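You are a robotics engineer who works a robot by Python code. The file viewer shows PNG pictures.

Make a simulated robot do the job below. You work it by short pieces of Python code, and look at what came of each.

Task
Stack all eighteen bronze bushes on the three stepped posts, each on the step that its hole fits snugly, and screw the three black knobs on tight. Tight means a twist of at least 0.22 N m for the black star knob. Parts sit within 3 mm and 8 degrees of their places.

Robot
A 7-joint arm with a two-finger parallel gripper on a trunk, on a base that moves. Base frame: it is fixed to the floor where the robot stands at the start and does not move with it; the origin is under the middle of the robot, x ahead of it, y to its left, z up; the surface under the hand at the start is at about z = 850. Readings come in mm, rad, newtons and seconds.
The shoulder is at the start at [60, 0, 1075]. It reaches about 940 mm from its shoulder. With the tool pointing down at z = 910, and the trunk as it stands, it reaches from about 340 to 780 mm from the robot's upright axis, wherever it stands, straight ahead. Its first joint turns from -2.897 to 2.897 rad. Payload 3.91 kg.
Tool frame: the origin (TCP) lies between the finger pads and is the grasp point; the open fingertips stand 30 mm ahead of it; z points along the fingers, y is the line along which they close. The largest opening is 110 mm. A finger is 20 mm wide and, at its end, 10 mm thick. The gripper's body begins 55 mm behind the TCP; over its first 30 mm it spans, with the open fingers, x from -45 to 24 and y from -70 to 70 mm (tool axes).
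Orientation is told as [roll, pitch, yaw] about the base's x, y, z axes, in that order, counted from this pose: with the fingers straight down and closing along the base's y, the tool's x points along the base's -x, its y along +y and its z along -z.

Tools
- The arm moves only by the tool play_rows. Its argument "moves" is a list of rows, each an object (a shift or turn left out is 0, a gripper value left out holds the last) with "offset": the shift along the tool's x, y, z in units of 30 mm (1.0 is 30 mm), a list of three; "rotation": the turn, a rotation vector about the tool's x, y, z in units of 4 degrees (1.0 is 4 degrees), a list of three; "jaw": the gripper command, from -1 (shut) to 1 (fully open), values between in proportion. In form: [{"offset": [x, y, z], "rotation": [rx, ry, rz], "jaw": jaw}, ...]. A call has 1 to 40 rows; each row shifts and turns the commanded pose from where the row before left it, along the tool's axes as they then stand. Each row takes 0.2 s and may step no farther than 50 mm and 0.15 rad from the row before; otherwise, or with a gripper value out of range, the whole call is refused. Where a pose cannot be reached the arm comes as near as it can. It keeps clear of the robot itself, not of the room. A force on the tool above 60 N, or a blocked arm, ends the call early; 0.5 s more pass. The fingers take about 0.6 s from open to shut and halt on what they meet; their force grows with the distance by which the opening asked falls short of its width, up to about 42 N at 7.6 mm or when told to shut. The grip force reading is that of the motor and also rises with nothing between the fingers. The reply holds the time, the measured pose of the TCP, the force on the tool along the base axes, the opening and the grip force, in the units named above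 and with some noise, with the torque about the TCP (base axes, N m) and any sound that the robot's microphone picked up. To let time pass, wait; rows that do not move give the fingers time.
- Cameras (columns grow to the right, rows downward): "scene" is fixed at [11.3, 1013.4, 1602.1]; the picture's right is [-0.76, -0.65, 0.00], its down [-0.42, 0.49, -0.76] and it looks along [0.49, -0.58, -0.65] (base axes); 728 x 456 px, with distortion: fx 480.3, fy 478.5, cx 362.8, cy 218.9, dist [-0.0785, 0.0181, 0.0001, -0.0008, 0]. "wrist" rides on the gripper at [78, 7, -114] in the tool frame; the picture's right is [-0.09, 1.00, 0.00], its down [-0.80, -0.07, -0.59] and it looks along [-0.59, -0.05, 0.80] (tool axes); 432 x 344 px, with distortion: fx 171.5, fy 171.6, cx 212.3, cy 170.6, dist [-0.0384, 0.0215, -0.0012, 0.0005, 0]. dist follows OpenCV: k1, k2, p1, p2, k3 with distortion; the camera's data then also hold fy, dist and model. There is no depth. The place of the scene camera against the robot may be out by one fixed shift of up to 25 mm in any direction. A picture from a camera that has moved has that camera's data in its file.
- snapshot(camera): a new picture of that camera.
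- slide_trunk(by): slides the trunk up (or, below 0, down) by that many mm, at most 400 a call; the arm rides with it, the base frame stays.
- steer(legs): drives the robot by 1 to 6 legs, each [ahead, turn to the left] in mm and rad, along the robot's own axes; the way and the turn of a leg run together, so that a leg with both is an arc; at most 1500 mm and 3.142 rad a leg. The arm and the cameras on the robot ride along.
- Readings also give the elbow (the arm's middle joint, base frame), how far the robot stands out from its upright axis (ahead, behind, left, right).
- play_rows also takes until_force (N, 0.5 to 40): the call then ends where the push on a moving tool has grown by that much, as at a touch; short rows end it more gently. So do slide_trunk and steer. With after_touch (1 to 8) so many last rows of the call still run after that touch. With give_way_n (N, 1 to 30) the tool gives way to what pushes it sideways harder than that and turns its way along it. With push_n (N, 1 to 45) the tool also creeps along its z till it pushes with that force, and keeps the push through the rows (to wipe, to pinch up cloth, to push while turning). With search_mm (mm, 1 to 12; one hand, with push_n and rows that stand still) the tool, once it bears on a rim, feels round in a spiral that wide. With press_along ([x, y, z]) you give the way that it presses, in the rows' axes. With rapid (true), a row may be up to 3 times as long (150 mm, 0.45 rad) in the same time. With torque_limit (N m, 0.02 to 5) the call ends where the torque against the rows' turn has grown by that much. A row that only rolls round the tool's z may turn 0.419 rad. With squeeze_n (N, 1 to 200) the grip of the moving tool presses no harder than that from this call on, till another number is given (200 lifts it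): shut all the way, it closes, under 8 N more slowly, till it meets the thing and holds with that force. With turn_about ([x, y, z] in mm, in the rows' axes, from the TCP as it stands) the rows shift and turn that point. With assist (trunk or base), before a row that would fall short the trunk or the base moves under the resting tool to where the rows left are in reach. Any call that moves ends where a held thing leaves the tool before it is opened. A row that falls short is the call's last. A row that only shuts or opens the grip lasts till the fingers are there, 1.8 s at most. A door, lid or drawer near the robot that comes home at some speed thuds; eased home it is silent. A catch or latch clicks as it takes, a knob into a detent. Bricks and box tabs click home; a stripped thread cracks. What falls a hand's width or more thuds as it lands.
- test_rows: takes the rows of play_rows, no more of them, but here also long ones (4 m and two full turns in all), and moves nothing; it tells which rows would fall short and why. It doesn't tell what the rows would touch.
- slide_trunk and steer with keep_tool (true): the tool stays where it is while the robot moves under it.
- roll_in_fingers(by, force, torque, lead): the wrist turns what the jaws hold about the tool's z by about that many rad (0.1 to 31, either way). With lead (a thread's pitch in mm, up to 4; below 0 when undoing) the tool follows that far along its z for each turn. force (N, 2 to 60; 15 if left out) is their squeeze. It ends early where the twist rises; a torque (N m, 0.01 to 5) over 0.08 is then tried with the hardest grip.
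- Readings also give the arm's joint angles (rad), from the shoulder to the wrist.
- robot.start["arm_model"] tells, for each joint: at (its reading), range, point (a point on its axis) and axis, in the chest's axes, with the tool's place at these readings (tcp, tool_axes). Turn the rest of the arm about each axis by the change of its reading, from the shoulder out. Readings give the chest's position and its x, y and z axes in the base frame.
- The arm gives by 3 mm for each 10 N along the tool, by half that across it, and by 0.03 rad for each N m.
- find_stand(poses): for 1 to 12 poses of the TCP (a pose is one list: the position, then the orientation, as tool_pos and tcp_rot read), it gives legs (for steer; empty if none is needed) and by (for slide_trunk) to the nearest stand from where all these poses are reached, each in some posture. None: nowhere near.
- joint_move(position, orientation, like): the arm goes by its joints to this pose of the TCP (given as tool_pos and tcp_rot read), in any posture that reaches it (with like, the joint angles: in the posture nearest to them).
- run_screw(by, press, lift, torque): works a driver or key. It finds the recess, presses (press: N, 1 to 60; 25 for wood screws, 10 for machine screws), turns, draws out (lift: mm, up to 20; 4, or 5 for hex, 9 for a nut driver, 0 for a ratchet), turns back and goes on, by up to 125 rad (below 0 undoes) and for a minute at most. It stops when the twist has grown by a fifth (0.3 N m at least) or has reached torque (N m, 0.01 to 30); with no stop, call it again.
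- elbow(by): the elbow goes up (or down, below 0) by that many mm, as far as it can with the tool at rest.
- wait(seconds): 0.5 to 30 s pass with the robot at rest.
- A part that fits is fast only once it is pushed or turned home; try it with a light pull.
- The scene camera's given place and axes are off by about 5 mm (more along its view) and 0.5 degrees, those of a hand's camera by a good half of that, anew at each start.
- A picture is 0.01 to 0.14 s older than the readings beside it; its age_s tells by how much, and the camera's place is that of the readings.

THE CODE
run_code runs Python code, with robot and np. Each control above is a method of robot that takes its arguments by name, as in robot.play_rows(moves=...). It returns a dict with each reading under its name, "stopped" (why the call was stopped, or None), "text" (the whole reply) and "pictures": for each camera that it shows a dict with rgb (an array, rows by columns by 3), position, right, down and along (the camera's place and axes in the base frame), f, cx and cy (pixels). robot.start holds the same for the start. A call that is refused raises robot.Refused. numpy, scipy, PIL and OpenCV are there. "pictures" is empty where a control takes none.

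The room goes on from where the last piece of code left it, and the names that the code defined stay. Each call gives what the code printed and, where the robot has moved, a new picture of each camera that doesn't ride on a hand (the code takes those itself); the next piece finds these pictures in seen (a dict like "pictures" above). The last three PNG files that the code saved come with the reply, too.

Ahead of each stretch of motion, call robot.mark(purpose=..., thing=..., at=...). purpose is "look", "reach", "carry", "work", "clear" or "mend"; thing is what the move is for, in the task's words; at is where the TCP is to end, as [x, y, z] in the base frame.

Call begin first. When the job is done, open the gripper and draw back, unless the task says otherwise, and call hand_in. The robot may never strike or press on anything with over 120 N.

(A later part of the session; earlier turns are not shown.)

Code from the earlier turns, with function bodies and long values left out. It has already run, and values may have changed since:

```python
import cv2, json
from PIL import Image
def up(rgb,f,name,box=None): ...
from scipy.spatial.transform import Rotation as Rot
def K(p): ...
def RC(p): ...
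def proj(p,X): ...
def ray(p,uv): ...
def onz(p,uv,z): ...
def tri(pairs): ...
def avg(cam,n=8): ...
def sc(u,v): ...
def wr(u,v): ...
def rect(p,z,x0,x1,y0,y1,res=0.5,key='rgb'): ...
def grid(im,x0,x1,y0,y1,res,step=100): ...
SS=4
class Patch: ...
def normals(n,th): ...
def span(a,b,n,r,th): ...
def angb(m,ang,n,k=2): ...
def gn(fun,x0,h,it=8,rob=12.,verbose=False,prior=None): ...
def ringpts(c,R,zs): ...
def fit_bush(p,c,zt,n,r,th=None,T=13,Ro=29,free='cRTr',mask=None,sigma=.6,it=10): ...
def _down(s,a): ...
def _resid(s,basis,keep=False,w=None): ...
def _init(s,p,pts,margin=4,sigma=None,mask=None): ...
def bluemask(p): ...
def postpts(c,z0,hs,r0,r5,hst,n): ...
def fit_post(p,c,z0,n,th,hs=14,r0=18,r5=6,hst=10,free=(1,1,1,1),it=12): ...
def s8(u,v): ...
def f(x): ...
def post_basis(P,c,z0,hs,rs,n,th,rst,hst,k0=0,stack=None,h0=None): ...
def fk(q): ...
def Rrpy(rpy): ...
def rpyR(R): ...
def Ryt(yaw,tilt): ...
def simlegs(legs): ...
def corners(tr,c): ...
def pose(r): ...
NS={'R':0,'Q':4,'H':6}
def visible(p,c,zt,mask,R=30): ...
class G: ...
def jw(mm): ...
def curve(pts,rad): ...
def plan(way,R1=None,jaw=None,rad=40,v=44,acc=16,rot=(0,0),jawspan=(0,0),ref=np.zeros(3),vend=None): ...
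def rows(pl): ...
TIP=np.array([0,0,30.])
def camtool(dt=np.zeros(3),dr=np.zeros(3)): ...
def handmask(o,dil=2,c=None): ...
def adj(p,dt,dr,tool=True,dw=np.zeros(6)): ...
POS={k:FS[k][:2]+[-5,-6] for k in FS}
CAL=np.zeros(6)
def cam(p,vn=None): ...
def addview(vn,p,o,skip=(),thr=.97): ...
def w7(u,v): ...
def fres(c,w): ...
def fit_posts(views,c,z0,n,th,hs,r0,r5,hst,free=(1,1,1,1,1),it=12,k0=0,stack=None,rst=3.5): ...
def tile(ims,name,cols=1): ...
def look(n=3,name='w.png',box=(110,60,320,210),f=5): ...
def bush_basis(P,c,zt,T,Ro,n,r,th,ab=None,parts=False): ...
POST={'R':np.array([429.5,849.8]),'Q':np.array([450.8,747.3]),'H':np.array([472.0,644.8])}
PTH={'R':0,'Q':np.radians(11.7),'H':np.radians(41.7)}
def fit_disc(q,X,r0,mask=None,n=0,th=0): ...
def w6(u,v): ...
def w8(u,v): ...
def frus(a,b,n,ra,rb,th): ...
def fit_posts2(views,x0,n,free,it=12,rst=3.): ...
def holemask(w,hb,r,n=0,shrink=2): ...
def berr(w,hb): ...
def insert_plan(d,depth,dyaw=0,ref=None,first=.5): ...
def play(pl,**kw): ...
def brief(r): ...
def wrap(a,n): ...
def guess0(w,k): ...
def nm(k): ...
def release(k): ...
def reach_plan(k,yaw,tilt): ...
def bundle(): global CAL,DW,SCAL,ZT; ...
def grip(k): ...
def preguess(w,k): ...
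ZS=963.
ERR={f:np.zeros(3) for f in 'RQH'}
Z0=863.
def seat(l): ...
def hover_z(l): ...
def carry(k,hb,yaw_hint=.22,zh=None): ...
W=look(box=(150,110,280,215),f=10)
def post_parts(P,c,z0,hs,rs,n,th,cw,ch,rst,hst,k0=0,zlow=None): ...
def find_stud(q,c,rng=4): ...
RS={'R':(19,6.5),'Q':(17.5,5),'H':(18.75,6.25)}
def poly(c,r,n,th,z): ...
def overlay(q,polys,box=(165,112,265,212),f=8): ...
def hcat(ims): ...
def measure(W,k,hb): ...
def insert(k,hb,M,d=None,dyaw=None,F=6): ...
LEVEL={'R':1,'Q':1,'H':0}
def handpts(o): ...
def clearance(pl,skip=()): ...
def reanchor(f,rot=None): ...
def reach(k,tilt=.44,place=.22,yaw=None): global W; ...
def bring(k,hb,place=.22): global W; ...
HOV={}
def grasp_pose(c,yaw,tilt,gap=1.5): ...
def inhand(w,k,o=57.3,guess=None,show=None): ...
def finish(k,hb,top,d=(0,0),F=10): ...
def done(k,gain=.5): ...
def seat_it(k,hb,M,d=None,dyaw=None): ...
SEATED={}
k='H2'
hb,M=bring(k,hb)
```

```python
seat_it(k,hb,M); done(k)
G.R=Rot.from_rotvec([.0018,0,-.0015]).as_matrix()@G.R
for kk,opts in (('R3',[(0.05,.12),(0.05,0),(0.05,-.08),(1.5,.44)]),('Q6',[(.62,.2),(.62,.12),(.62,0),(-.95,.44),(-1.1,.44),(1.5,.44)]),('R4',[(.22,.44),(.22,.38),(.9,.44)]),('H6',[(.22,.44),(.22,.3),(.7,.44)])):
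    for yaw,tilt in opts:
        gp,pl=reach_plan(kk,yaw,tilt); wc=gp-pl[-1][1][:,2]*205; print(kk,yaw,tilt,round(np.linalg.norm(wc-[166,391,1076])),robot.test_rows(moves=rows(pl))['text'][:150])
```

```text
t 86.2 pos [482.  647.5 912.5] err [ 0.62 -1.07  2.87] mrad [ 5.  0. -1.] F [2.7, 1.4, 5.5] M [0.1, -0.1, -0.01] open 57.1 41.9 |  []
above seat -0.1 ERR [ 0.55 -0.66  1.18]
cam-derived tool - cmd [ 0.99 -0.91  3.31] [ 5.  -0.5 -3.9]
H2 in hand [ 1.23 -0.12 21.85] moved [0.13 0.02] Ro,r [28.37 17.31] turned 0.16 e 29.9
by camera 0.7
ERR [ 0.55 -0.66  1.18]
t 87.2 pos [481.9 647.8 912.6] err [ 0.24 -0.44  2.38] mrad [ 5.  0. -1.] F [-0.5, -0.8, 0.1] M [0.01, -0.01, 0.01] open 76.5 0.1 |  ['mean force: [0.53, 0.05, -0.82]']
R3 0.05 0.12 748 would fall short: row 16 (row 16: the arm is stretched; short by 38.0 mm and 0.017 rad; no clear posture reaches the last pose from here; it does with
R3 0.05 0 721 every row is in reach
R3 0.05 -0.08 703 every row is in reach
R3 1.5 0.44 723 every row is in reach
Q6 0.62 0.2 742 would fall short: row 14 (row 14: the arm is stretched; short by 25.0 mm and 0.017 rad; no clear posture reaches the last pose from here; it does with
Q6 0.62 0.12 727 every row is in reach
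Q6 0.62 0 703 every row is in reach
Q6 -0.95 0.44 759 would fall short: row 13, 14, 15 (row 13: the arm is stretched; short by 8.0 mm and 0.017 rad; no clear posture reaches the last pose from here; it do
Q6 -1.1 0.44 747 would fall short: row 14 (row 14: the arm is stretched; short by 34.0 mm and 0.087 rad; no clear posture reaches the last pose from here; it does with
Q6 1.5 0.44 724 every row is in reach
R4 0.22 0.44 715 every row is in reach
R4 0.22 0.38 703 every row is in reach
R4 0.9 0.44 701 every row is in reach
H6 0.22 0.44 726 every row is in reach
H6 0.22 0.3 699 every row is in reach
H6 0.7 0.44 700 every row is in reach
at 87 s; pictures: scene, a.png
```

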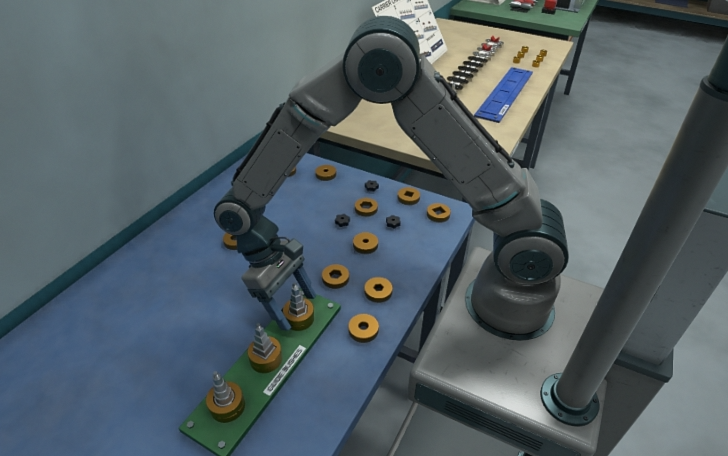

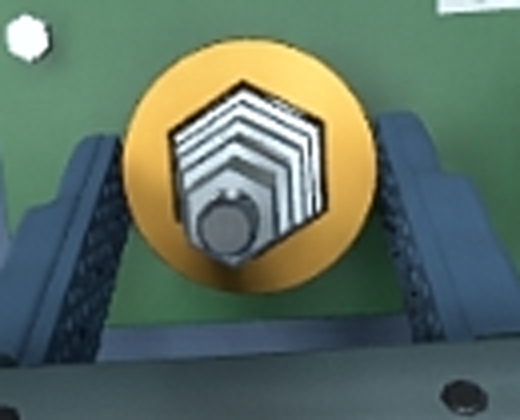

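```python
def joint(W,k,hb,c0=None,zfree=False):
    f,l=k[0],int(k[1]); n=NS[f]; q=cam(W); tp,tR=W['tool']; b=tp+tR@hb[0]; v=tR@hb[1]; ab=np.arctan2(v[1],v[0]); rs=np.linspace(*RS[f],6)
    c,s=find_stud(q,POST[f]); print('stud coarse',c,round(s))
    rh=rs[l-1]+.85; P=Patch(q,np.vstack([poly(b,rh,n,ab,b[2]),ringpts(POST[f],7,[max(ZS,b[2])])]),3)
    Bb,thr,bg=bush_basis(P,b[:2],b[2],15,28.3,n,rh,ab,parts=True); a=P.at(b[2],b[:2]); hi,ho,_,_=span(a,P.at(b[2]-15,b[:2]),n,rh,ab); inh=(hi<=0)&(ho>=0)
    vis=inh|(a@(b[:2]-q['position'][:2])>0)
    def fun(x,keep,w):
        B,miss=post_parts(P,x[:2],x[2],15,rs,n,PTH[f],.6,.6,3,ZS-Z0-90,k0=max(l-2,0)); rest=1-(1-miss)*vis
        B=[u*vis for u in B]+[u*rest for u in Bb+[thr,bg]]
        return [P.resid([u for u in B if u.any()],keep,None if w is None else w[0])]
    if c0 is None:
        g=np.arange(-3,3.1,.75); C=[POST[f]+[i,j] for i in g for j in g]+[c]; E=[np.log1p((fun(np.r_[u,Z0],0,None)[0]**2).mean(1)/900).mean() for u in C]; c0=C[int(np.argmin(E))]
    x,e=gn(fun,np.r_[c0,Z0],[.15,.15,.3*zfree],10,rob=30)
    print('bush',b,round(np.degrees(PTH[f]+wrap(ab-PTH[f],n)),2),'post',x,round(e,1),'| shift coarse',c-b[:2],'post',x[:2]-b[:2])
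    im=overlay(q,[(poly(x[:2],3,0,0,ZS),(255,0,0)),(poly(b,28.3,0,0,b[2]),(0,0,255)),(poly(b,rh,n,ab,b[2]),(0,255,255))])
    Image.fromarray(hcat([im,P.show(6)])).save('w.png')
    return dict(b=b,ab=ab,c=c,post=x[:2])
def bring(k,hb,place=.22):
    global W
    grip(k); r=carry(k,hb,place); assert not r['stopped']
    W=look(n=3); hb=inhand(W,k,guess=hb); HOV[k]=(W,hb,None); M=joint(W,k,hb); HOV[k]=(W,hb,M); print(r['joint angles'],r['chest position']); return hb,M
for kk in ('H2','Q2'): joint(HOV[kk][0],kk,HOV[kk][1])
k='R3'; hb=reach(k,tilt=-.03,yaw=.12); hb,M=bring(k,hb,.35)
up(W['rgb'],3,'a.png',(0,0,432,220))
```

```text
stud coarse [471.3 644.1] 23
bush [471.84 643.27 929.81] 41.19 post [471.3  644.06 863.  ] 21.8 | shift coarse [-0.54  0.83] post [-0.54  0.79]
stud coarse [451.2 747.4] 45
bush [452.14 748.86 926.57] 11.53 post [451.2 747.2 863. ] 21.4 | shift coarse [-0.94 -1.46] post [-0.94 -1.66]
R3 yaw 0.12 clear (8.7, 'H', 0) every row is in reach
t 91.9 pos [882.2 303.6 879.5] err [ 1.02 -1.59 -1.59] mrad [2. 2. 2.] F [-0.4, -0.1, 0.3] M [-0.01, -0.01, -0.02] open 76.5 0.0 |  []
cam-derived tool - cmd [ 1.8  -0.52 -1.28] [1.1 1.  1.9]
PR3 R3 [0.78 0.16] [28.72 14.56] 0.0 6.0
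PR3 Q6 [0.92 0.28] [28.85  5.29] 31.5 2.8
in tool [ 0.76  0.78 17.92]
t 92.9 pos [882.4 303.6 879.6] err [ 1.22 -1.59 -1.49] mrad [4. 2. 2.] F [-0.2, -0.2, 0.0] M [0.0, 0.04, 0.04] open 57.5 41.7 |  ['mean force: [-0.21, 0.14, 0.44]']
t 98.4 pos [430.3 848.7 958.1] err [ 0.3  -2.07 -0.83] mrad [2. 4. 0.] F [-0.2, -0.3, -3.4] M [-0.01, 0.05, -0.01] open 57.5 42.6 |  []
cam-derived tool - cmd [ 1.78 -0.54 -0.03] [ 3.   0.7 -0.4]
R3 in hand [ 1.63 -0.11 15.88] moved [ 0.44 -0.09] Ro,r [28.76 14.99] turned 0.0 e 12.3
stud coarse [425.8 848.7] 8
bush [430.73 849.79 942.97] 0.0 post [431.75 850.72 863.  ] 9.5 | shift coarse [-4.93 -1.09] post [1.01 0.93]
[-0.723, 0.586, 0.148, 1.728, -0.134, 0.812, 0.808] [107.6, 377.5, 1075.9]
at 98 s; pictures: scene, p.png, w.png, a.png
```

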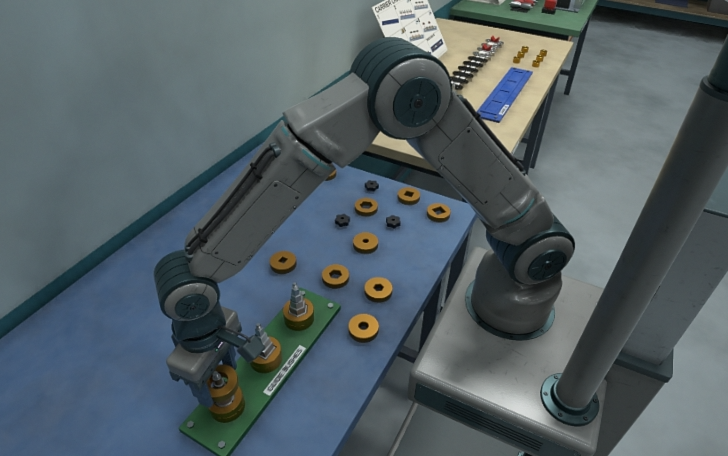

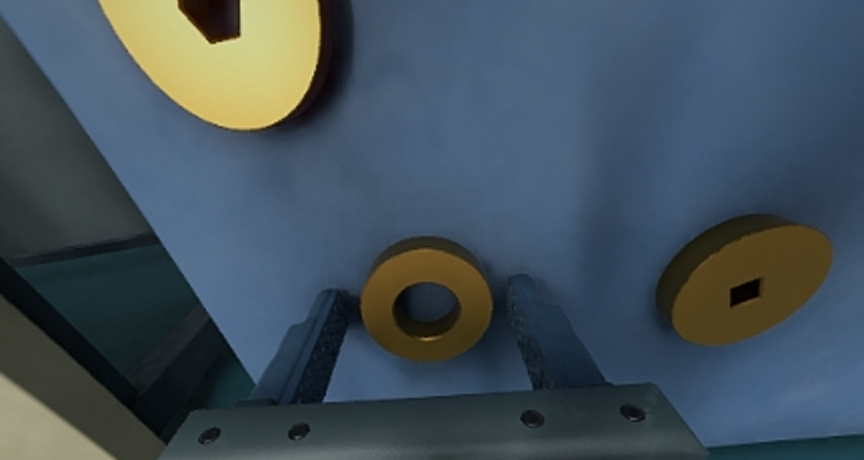

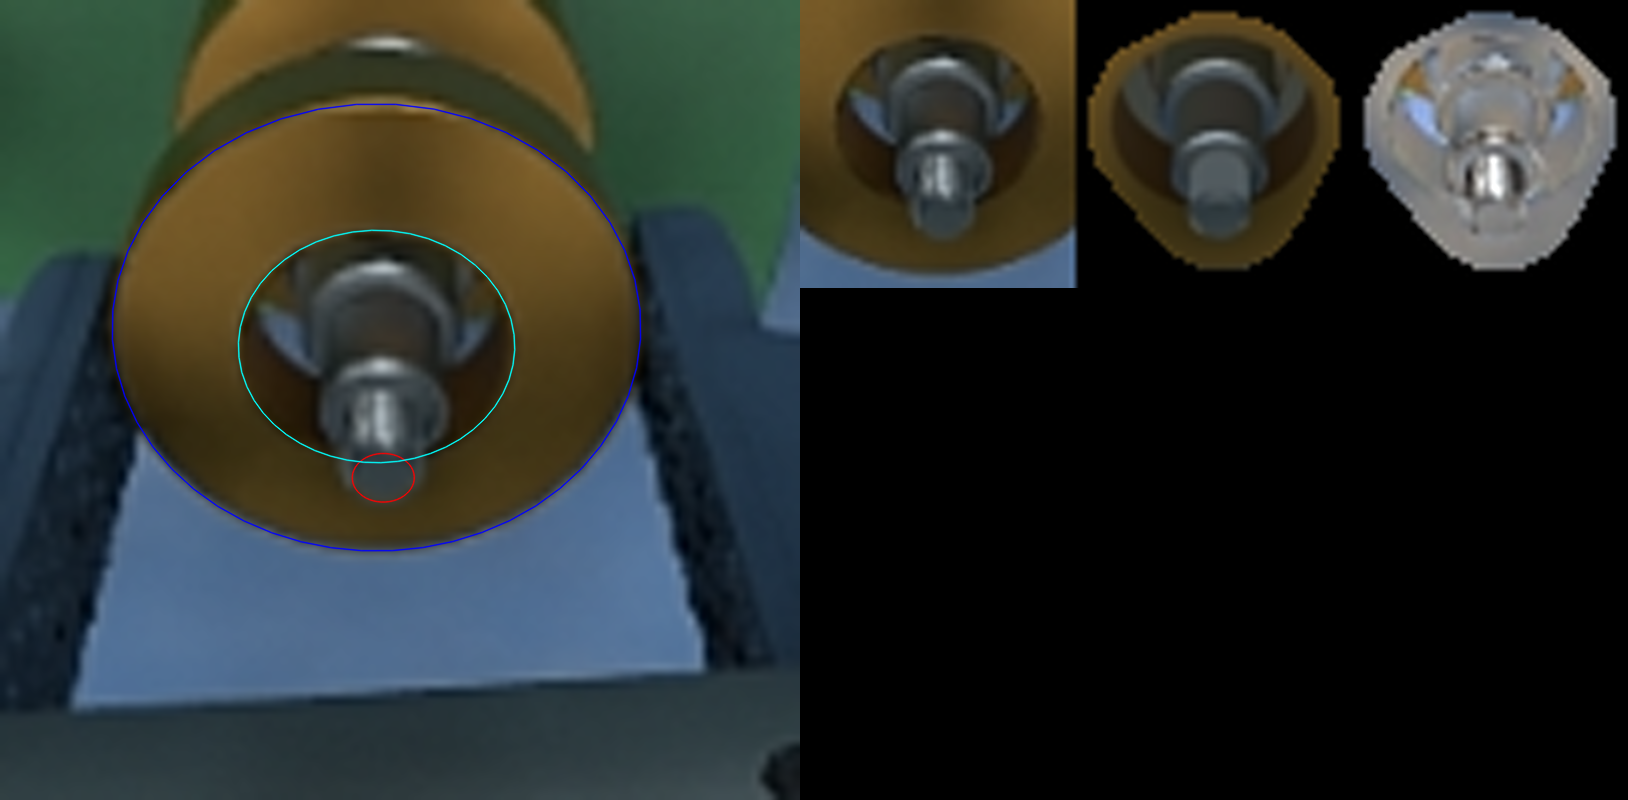

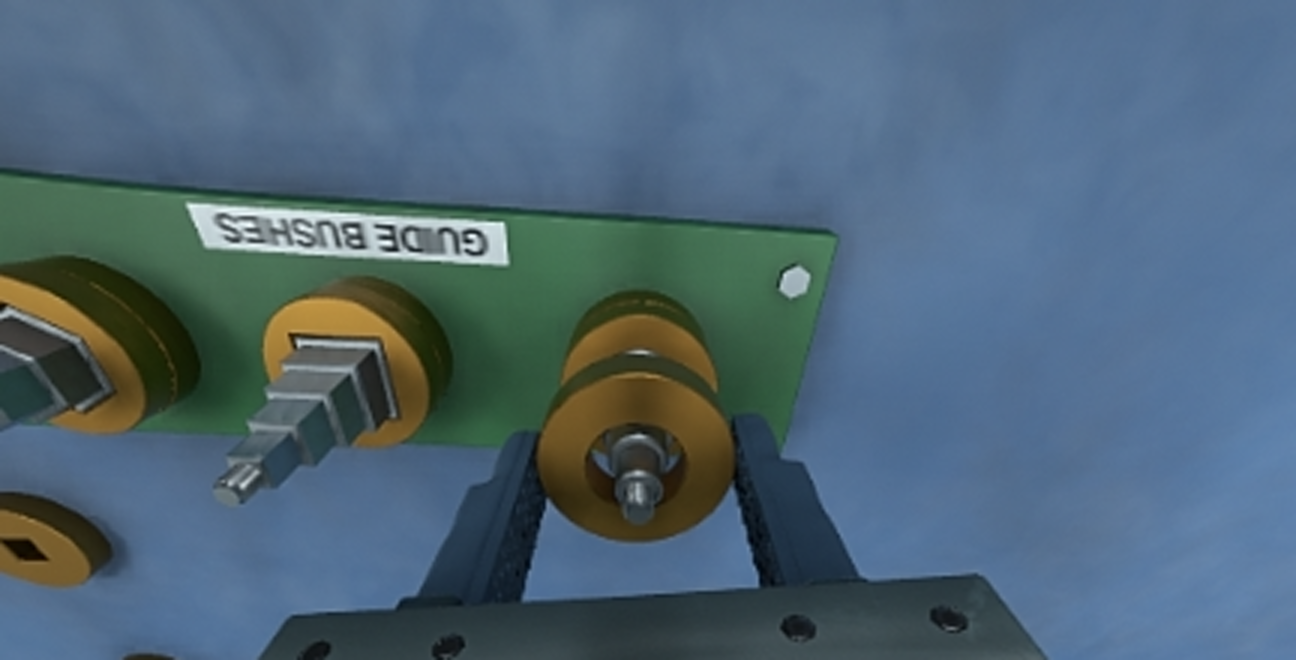

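```python
mh=handmask(57.5,0,camtool(CAL[:3],CAL[3:]))
def fit_upper(q,f,c0,zfree=False,mask=None):
    n=NS[f]; rs=np.linspace(*RS[f],6); L=LEVEL[f]
    P=Patch(q,np.vstack([ringpts(c0,28.7,[seat(L),seat(L)-10]),ringpts(c0,5,[ZS])]),3,mask=mask)
    bm=cv2.resize(bluemask(q).astype(np.uint8)[P.v0:P.v1,P.u0:P.u1],None,fx=SS,fy=SS,interpolation=cv2.INTER_NEAREST).ravel()
    def fun(x,keep,w):
        zt=x[2]+15*L+x[3]
        B,miss=post_parts(P,x[:2],x[2],15,rs,n,PTH[f],.6,.6,3,ZS-Z0-90,k0=L-1,zlow=zt-.3)
        Bb=bush_basis(P,x[:2],zt,15*L,28.4,n,rs[L-1]+.85,PTH[f]); _,_,bg=bush_basis(P,x[:2],zt,15*L,28.4,n,rs[L-1]+.85,PTH[f],parts=True)
        return [P.resid([u for u in B+[u*miss for u in Bb+[bg*bm]] if u.any()],keep,None if w is None else w[0])]
    s=np.linalg.norm(q['position']-[*c0,920])/q['f']*.2
    x,e=gn(fun,np.r_[c0,Z0,0],[s,s,s*zfree,s],8,rob=25); return x,e,P
x,e,P=fit_upper(cam(W),'Q',POST['Q']+[1.5,0],mask=mh); print(x,e,np.linalg.norm(x[:2]-M['post'])); Image.fromarray(P.show(5)).save('f.png')
x,e,P=fit_upper(cam(W),'Q',x[:2],True,mask=mh); print(x,e)
```

```text
[452.62 747.96 863.    -0.71] 8.446573025351457 104.85884980837663
[452.22 748.31 863.77  -0.7 ] 8.31631026365117
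at 98 s; pictures: f.png
```

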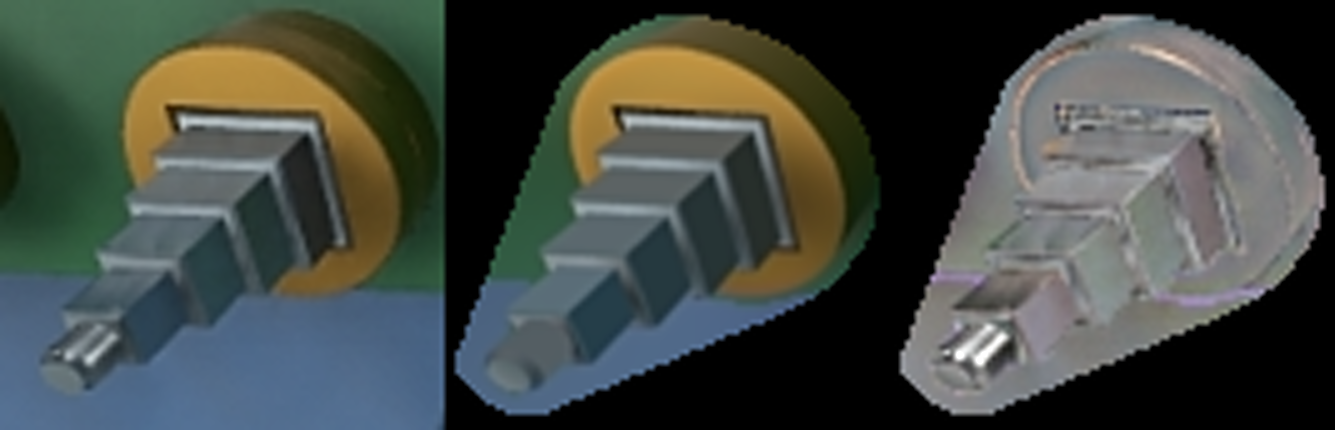

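```python
def reach_plan(k,yaw,tilt):
    gp,gR=grasp_pose(POS[k],yaw,tilt); a=G.p+G.R@TIP; b=gp+gR@TIP; zs=max(1010,a[2]+55)
    fw=-G.R[:2,0]/np.linalg.norm(G.R[:2,0]); back=fw*max(.37*(zs-a[2]) if G.R[2,0]>.2 else 12,0)
    return gp,plan([np.r_[a[:2]+back,zs],np.r_[b[:2],985 if np.linalg.norm(b[:2]-POST['H'])>220 else 1010],b],gR,jw(76),rad=[45,80],rot=(zs-a[2]-25,45),ref=TIP,vend=9)
seat_it(k,hb,M,d=np.array([.45,.75])); done(k)
k='Q3'; hb=reach(k); hb,M=bring(k,hb)
```

```text
t 100.9 pos [429.9 850.6 924.7] err [-0.55 -0.92  2.14] mrad [2. 2. 0.] F [0.3, -1.2, 2.4] M [-0.01, -0.06, 0.03] open 57.5 41.9 |  []
above seat 0.8 ERR [ 0.39 -0.33 -0.43]
cam-derived tool - cmd [ 1.83 -0.2   2.19] [2.8 1.3 1. ]
R3 in hand [ 1.73 -0.04 15.64] moved [0.02 0.07] Ro,r [28.36 14.92] turned 0.0 e 12.6
by camera 1.1
ERR [ 0.39 -0.33 -0.43]
t 101.9 pos [430.  851.1 924.6] err [-0.65 -0.26  2.26] mrad [2. 4. 0.] F [0.0, 0.4, 0.6] M [0.01, -0.02, -0.02] open 76.3 0.1 |  ['mean force: [0.31, -0.16, -0.64]']
Q3 yaw -0.38 clear (9.0, 'R', 0) every row is in reach
t 107.1 pos [463.7 186.3 881.9] err [-0.39  0.36 -0.3 ] mrad [ 1.  7. -2.] F [-0.7, -0.8, 0.7] M [-0.02, -0.03, -0.01] open 76.3 0.0 |  []
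cam-derived tool - cmd [-1.34 -0.95  0.96] [-1.2  5.6 -3.1]
PQ3 Q3 [-1.42 -0.95] [28.76 13.56] 66.6 8.7
in tool [ 0.01 -0.   23.59]
t 108.2 pos [464.1 186.4 881.9] err [ 0.01  0.46 -0.3 ] mrad [-1.  4. -2.] F [-0.6, -0.2, 0.8] M [0.05, 0.0, 0.0] open 57.3 41.6 |  ['mean force: [0.02, 0.05, 0.24]']
t 112.9 pos [458.1 749.2 962.8] err [-2.28 -1.53  0.46] mrad [-1.  3. -5.] F [0.6, -0.1, -3.0] M [0.01, -0.01, 0.0] open 57.3 41.9 |  []
cam-derived tool - cmd [-1.27 -2.3   0.66] [-3.3  2.4 -6.2]
Q3 in hand [ 1.53 -0.17 21.77] moved [-0.32 -0.37] Ro,r [28.72 13.52] turned -0.25 e 23.0
stud coarse [450.6 747. ] 27
bush [448.72 745.79 943.98] 11.09 post [450.72 746.96 863.  ] 19.3 | shift coarse [1.88 1.21] post [2.   1.17]
[-0.499, 0.63, 0.086, 1.7, 0.197, 1.199, 0.464] [107.5, 378.5, 1077.2]
at 113 s; pictures: scene, a.png, p.png, w.png
```

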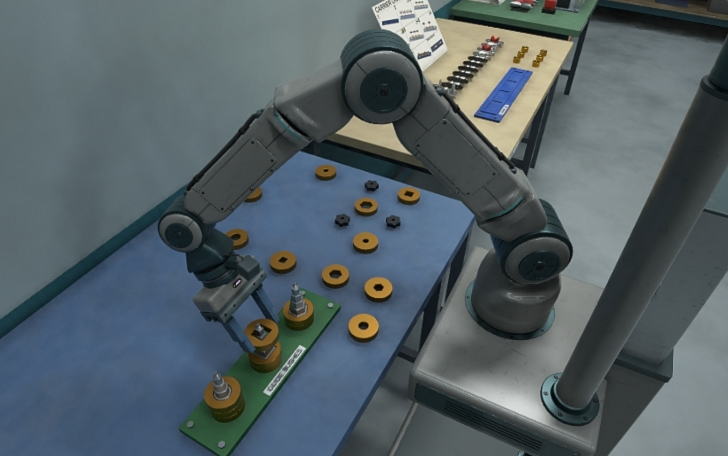

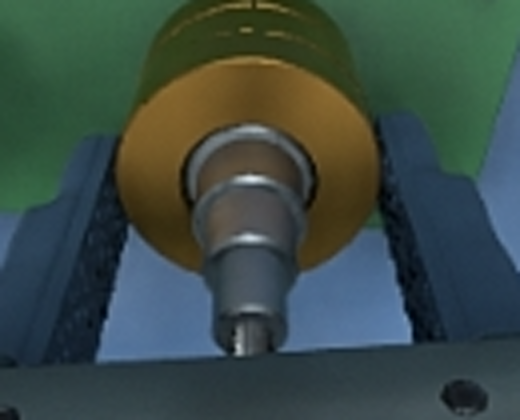

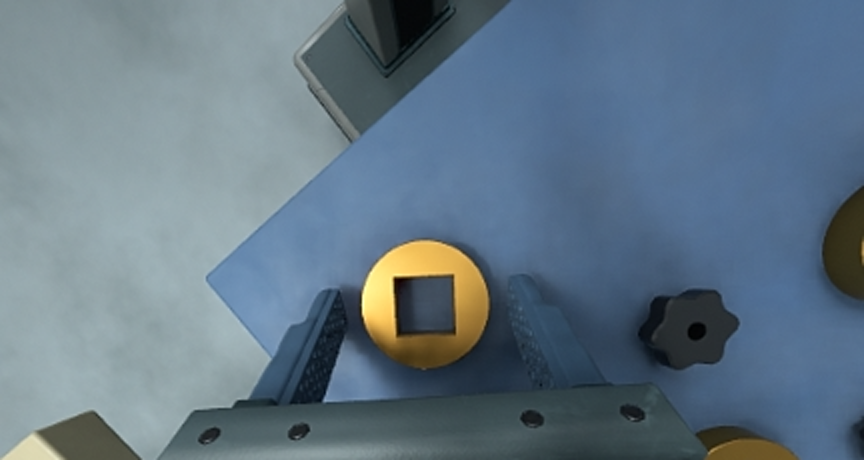

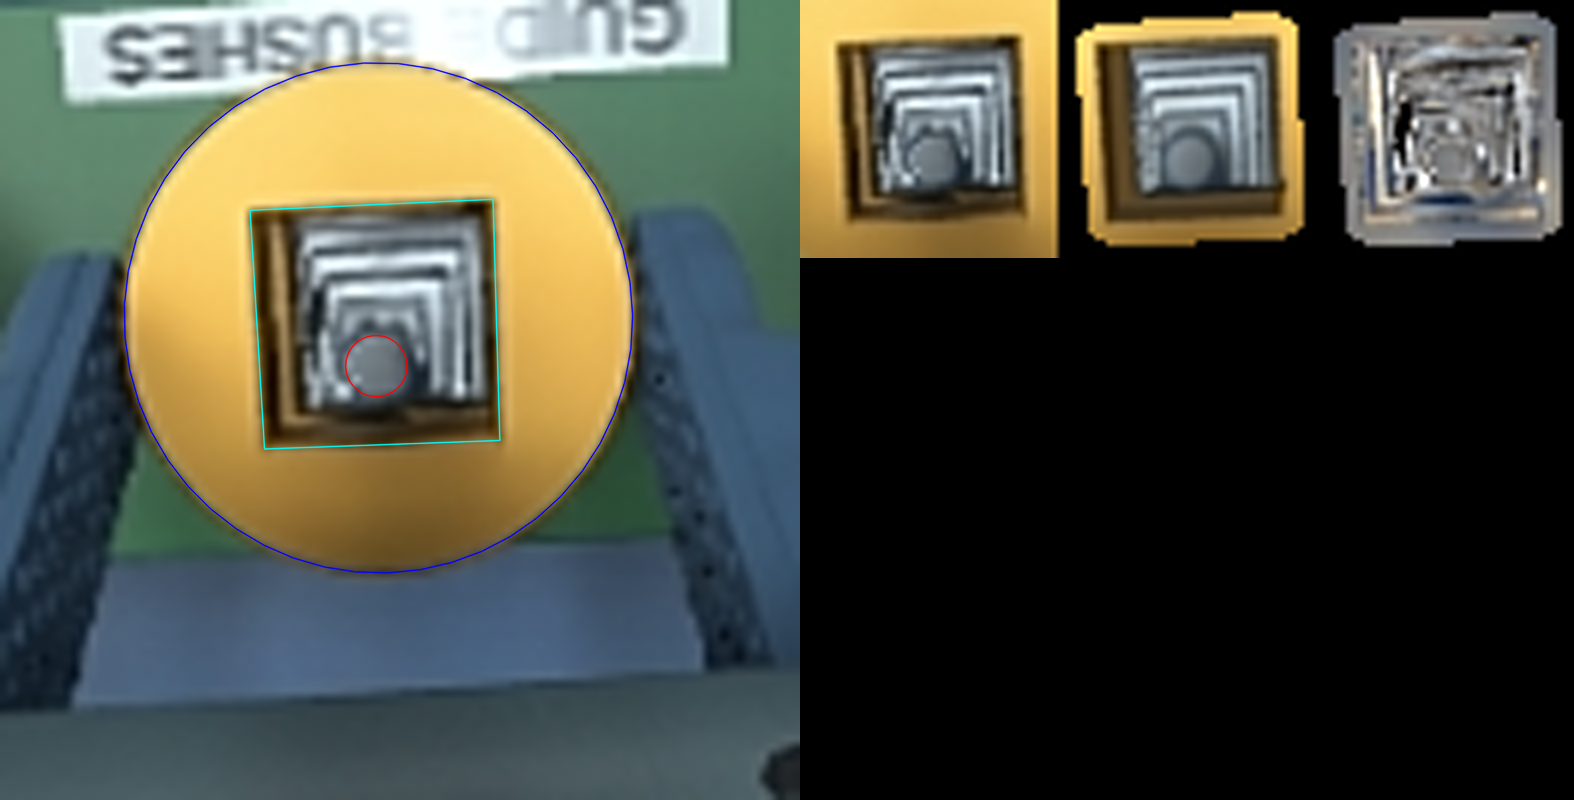

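```python
seat_it(k,hb,M); done(k)
G.R=Rot.from_rotvec([0,.002,-.001]).as_matrix()@G.R
k='H3'; hb=reach(k); hb,M=bring(k,hb)
```

```text
t 115.5 pos [462.4 751.4 926.9] err [ 0.05 -0.61  2.24] mrad [-2.  5. -4.] F [-0.7, -2.1, 0.4] M [-0.05, 0.05, -0.01] open 57.3 42.5 |  []
above seat -0.1 ERR [-1.46 -0.87  0.59]
cam-derived tool - cmd [-0.83 -2.08  1.91] [-5.5  4.  -4. ]
Q3 in hand [ 1.42 -0.18 21.67] moved [0.14 0.03] Ro,r [28.31 13.46] turned 0.29 e 25.7
by camera -0.4
ERR [-1.46 -0.87  0.59]
t 116.4 pos [462.4 751.8 927. ] err [0.77 0.22 2.05] mrad [-0.  1. -5.] F [0.0, 0.2, -0.5] M [-0.03, 0.04, 0.01] open 76.2 0.0 |  ['mean force: [0.07, -0.19, -1.09]']
H3 yaw 0.6 clear (8.8, 'Q', 0) every row is in reach
t 120.8 pos [611.  295.8 883. ] err [-1.35  0.82  0.8 ] mrad [2. 0. 5.] F [-0.9, 0.0, 0.4] M [0.01, 0.03, -0.02] open 76.2 0.0 |  []
cam-derived tool - cmd [-0.61  0.87  1.18] [ 0.  -1.9  2.7]
PH3 R6 [0.12 0.71] [28.77  7.24] 0.0 4.3
PH3 H3 [0.73 0.64] [28.66 14.96] 3.8 9.9
in tool [-0.88 -0.9  23.34]
t 121.9 pos [610.6 295.4 883.2] err [-1.75  0.42  1.  ] mrad [4. 1. 4.] F [-0.5, 0.2, 0.0] M [0.07, 0.0, 0.03] open 57.4 41.3 |  ['mean force: [0.4, -0.12, 0.31]']
t 125.9 pos [482.  647.9 963.1] err [1.38 0.4  0.6 ] mrad [0. 0. 1.] F [-0.1, 0.4, -2.4] M [0.0, -0.04, 0.02] open 57.4 41.9 |  []
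cam-derived tool - cmd [ 1.62 -0.19  0.71] [-2.  -2.4 -1.6]
H3 in hand [ 0.34 -0.15 21.57] moved [-0.08 -0.28] Ro,r [28.69 14.96] turned -0.55 e 26.3
stud coarse [471.9 644.1] 24
bush [473.05 645.07 943.81] 41.06 post [471.73 644.07 863.  ] 19.0 | shift coarse [-1.15 -0.97] post [-1.32 -0.99]
[-0.325, 0.531, 0.072, 1.881, 0.14, 1.141, 0.311] [107.5, 378.5, 1077.2]
at 126 s; pictures: scene, a.png, p.png, w.png
```

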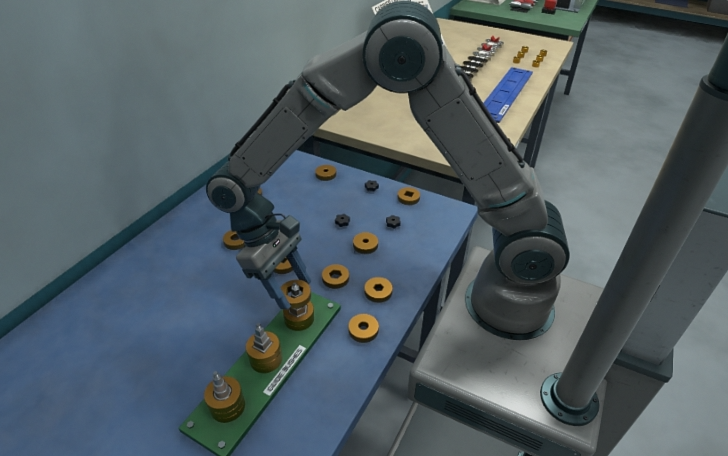

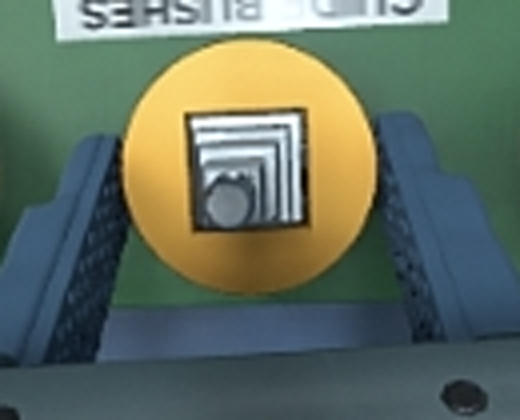

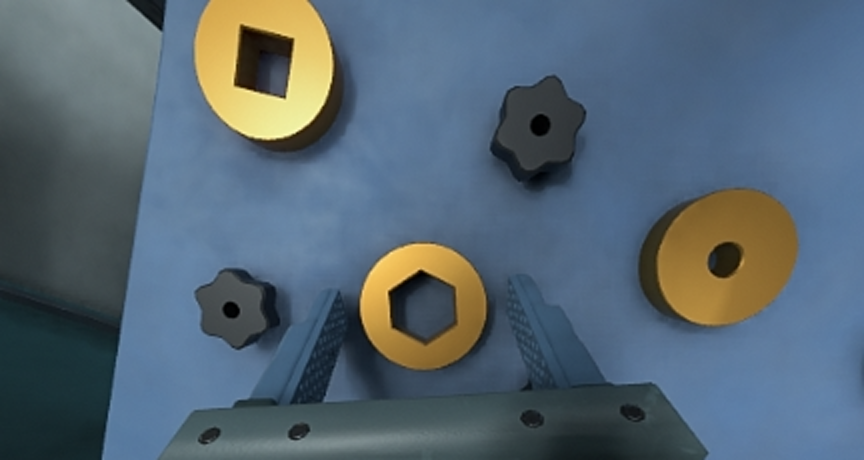

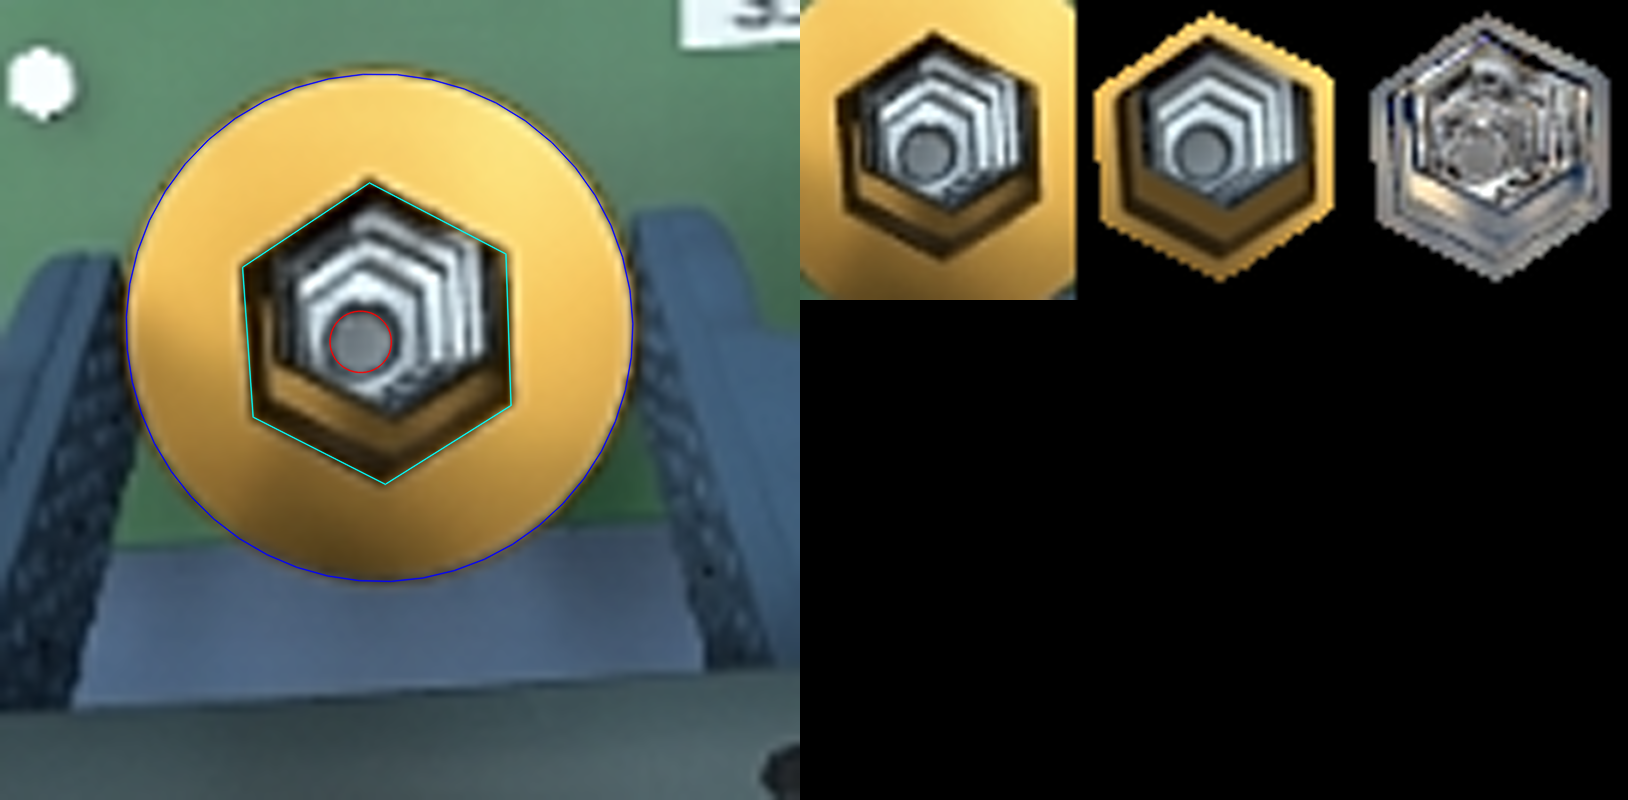

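```python
seat_it(k,hb,M); done(k,.3)
POST['Q']=np.array([450.9,747.5]); POST['H']=np.array([471.5,644.9]); POST['R']=np.array([429.7,850.4])
k='R4'; hb=reach(k,tilt=.41); hb,M=bring(k,hb)
```

```text
t 128.4 pos [480.6 646.8 927.8] err [1.32 0.19 2.88] mrad [ 3.  2. -4.] F [0.6, 0.8, 6.3] M [0.02, 0.01, 0.04] open 57.4 41.8 |  []
above seat 0.4 ERR [1.63 1.21 0.65]
cam-derived tool - cmd [2.2  0.5  3.94] [ 1.8 -1.  -5.1]
H3 in hand [ 0.45 -0.13 21.13] moved [0.13 0.02] Ro,r [28.38 14.73] turned 0.15 e 26.6
by camera 1.9
ERR [1.63 1.21 0.65]
t 129.4 pos [480.4 647.3 927.8] err [0.63 0.32 2.68] mrad [-2. -3.  0.] F [0.5, 0.0, 0.5] M [0.02, 0.01, 0.0] open 76.3 0.1 |  ['mean force: [-0.16, 0.21, -0.78]']
R4 yaw 0.22 clear (9.1, 'H', 0) every row is in reach
t 132.8 pos [765.3 579.5 882.4] err [0.49 0.76 0.1 ] mrad [ 3.  2. -1.] F [0.2, 0.4, 0.1] M [0.01, 0.0, -0.02] open 76.3 0.0 |  []
cam-derived tool - cmd [ 2.39 -0.14  0.22] [ 2.4  1.4 -0.6]
PR4 R4 [ 1.25 -0.06] [28.55 12.6 ] 0.0 6.5
in tool [ 1.38  0.26 23.12]
t 133.7 pos [765.3 579.6 882.7] err [0.49 0.86 0.4 ] mrad [ 2.  1. -2.] F [-0.8, 0.0, 0.8] M [0.04, 0.0, 0.0] open 57.6 41.9 |  ['mean force: [-0.25, 0.21, 0.68]']
t 137.8 pos [440.4 852.2 976.6] err [ 0.47 -0.49 -0.06] mrad [ 2.  1. -2.] F [-0.3, -0.1, -2.4] M [-0.01, -0.02, 0.0] open 57.6 41.9 |  []
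cam-derived tool - cmd [ 0.61 -0.4  -1.17] [ 1.  -1.1 -1.5]
R4 in hand [ 1.92 -0.14 22.35] moved [-0.04 -0.2 ] Ro,r [28.47 12.46] turned 0.0 e 23.4
stud coarse [428.9 850.6] 47
bush [430.17 849.86 955.75] 0.0 post [429.74 850.47 863.  ] 17.0 | shift coarse [-1.27  0.74] post [-0.43  0.6 ]
[-0.625, 0.745, 0.136, 1.429, 0.188, 1.283, 0.658] [107.5, 378.6, 1077.2]
at 138 s; pictures: scene, a.png, p.png, w.png
```

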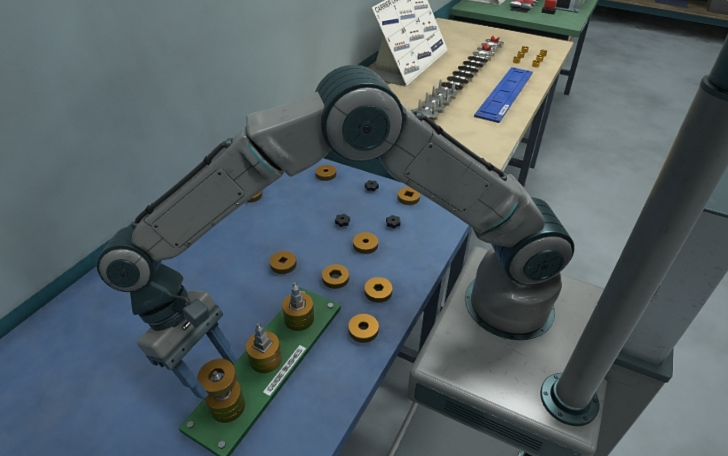

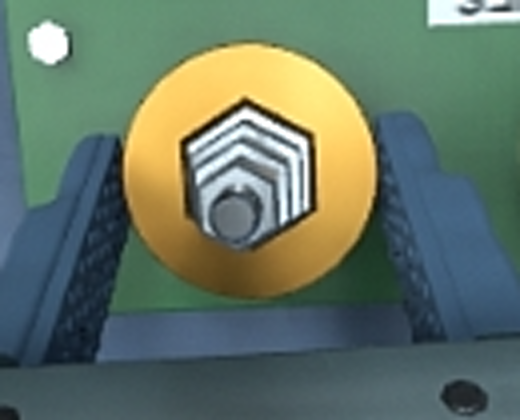

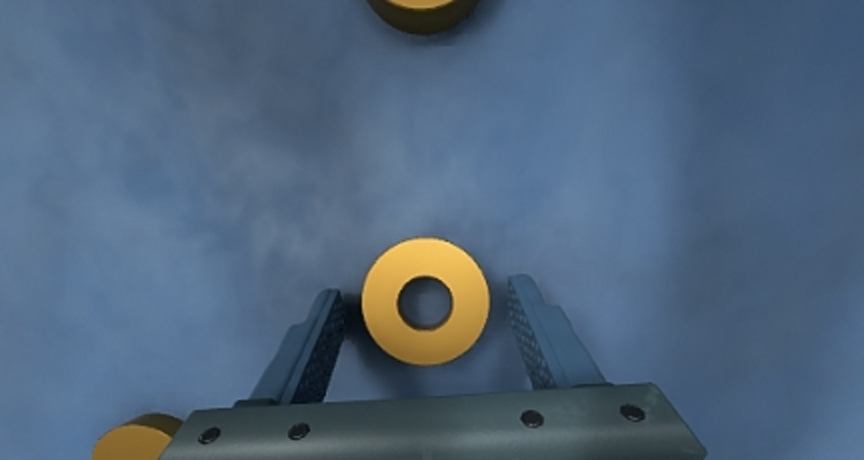

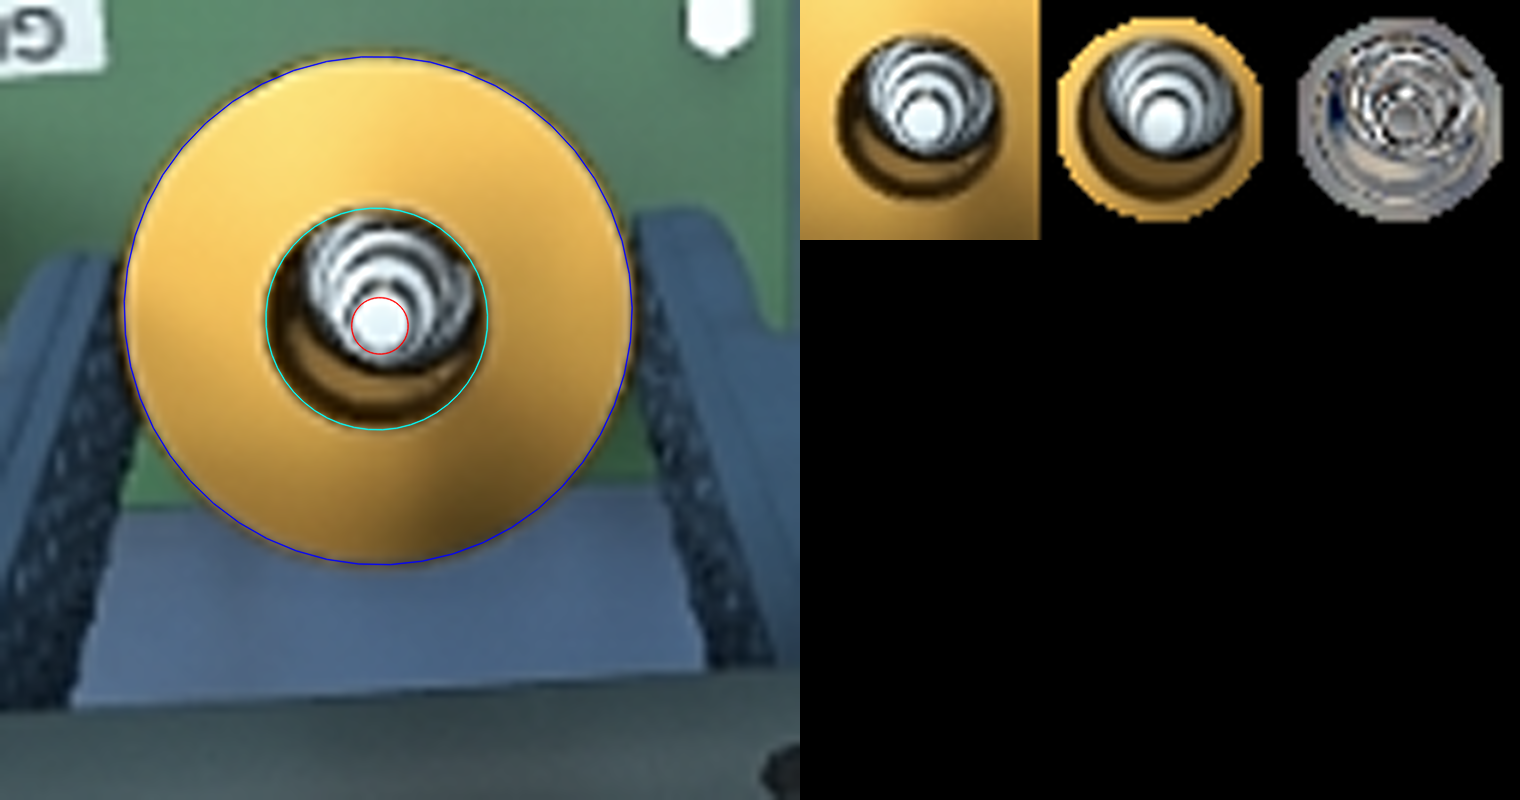

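```python
seat_it(k,hb,M); done(k,.3)
k='Q4'; hb=reach(k); hb,M=bring(k,hb)
```

```text
t 140.4 pos [440.  851.9 942.3] err [ 0.5  -1.39  0.76] mrad [ 5. -1.  0.] F [1.4, 1.7, 0.3] M [0.04, 0.0, 0.0] open 57.6 42.1 |  []
above seat -0.4 ERR [ 0.58 -0.43 -0.61]
cam-derived tool - cmd [-0.21 -0.81  0.74] [ 2.6 -0.7 -2.3]
R4 in hand [ 1.99 -0.08 21.83] moved [0.2  0.07] Ro,r [28.39 12.45] turned 0.0 e 20.9
by camera 0.0
ERR [ 0.58 -0.43 -0.61]
t 141.0 pos [439.4 851.8 941.9] err [-0.28 -1.36  0.54] mrad [ 5. -1. -2.] F [0.3, -0.4, -0.4] M [0.02, -0.01, -0.02] open 75.1 0.1 |  ['mean force: [0.16, 1.24, -0.17]']
Q4 yaw 0.29 clear (8.7, 'R', 0) every row is in reach
t 146.2 pos [561.  184.7 882.6] err [ 0.52 -0.92  0.4 ] mrad [4. 0. 6.] F [-0.2, -0.9, 1.0] M [0.0, 0.0, 0.01] open 75.1 0.1 |  []
cam-derived tool - cmd [ 2.79 -0.63  0.19] [ 4.3 -2.3  3.4]
PQ4 Q4 [0.87 0.11] [28.69 11.05] 16.5 7.2
in tool [ 1.93  1.23 23.54]
t 147.1 pos [561.4 184.4 882.8] err [ 0.92 -1.22  0.6 ] mrad [5. 0. 5.] F [-0.6, -0.1, 0.8] M [-0.03, -0.06, 0.01] open 57.3 41.6 |  ['mean force: [-0.15, 0.08, 0.24]']
t 151.9 pos [462.1 749.6 974.1] err [-0.3  -0.39 -2.38] mrad [-4. -1.  1.] F [0.5, 0.0, -2.7] M [0.03, -0.04, 0.0] open 57.3 41.8 |  []
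cam-derived tool - cmd [ 0.88 -1.5  -3.22] [-2.7 -0.6  0.9]
Q4 in hand [ 3.04 -0.17 21.95] moved [-0.11 -0.29] Ro,r [28.66 10.94] turned 0.44 e 19.3
stud coarse [451.5 746.7] 28
bush [451.5  745.71 954.69] 12.19 post [451.47 746.51 863.  ] 19.6 | shift coarse [-0.    0.99] post [-0.04  0.8 ]
[-0.469, 0.618, 0.122, 1.686, 0.178, 1.218, 0.496] [107.6, 378.5, 1077.6]
at 152 s; pictures: scene, a.png, p.png, w.png
```

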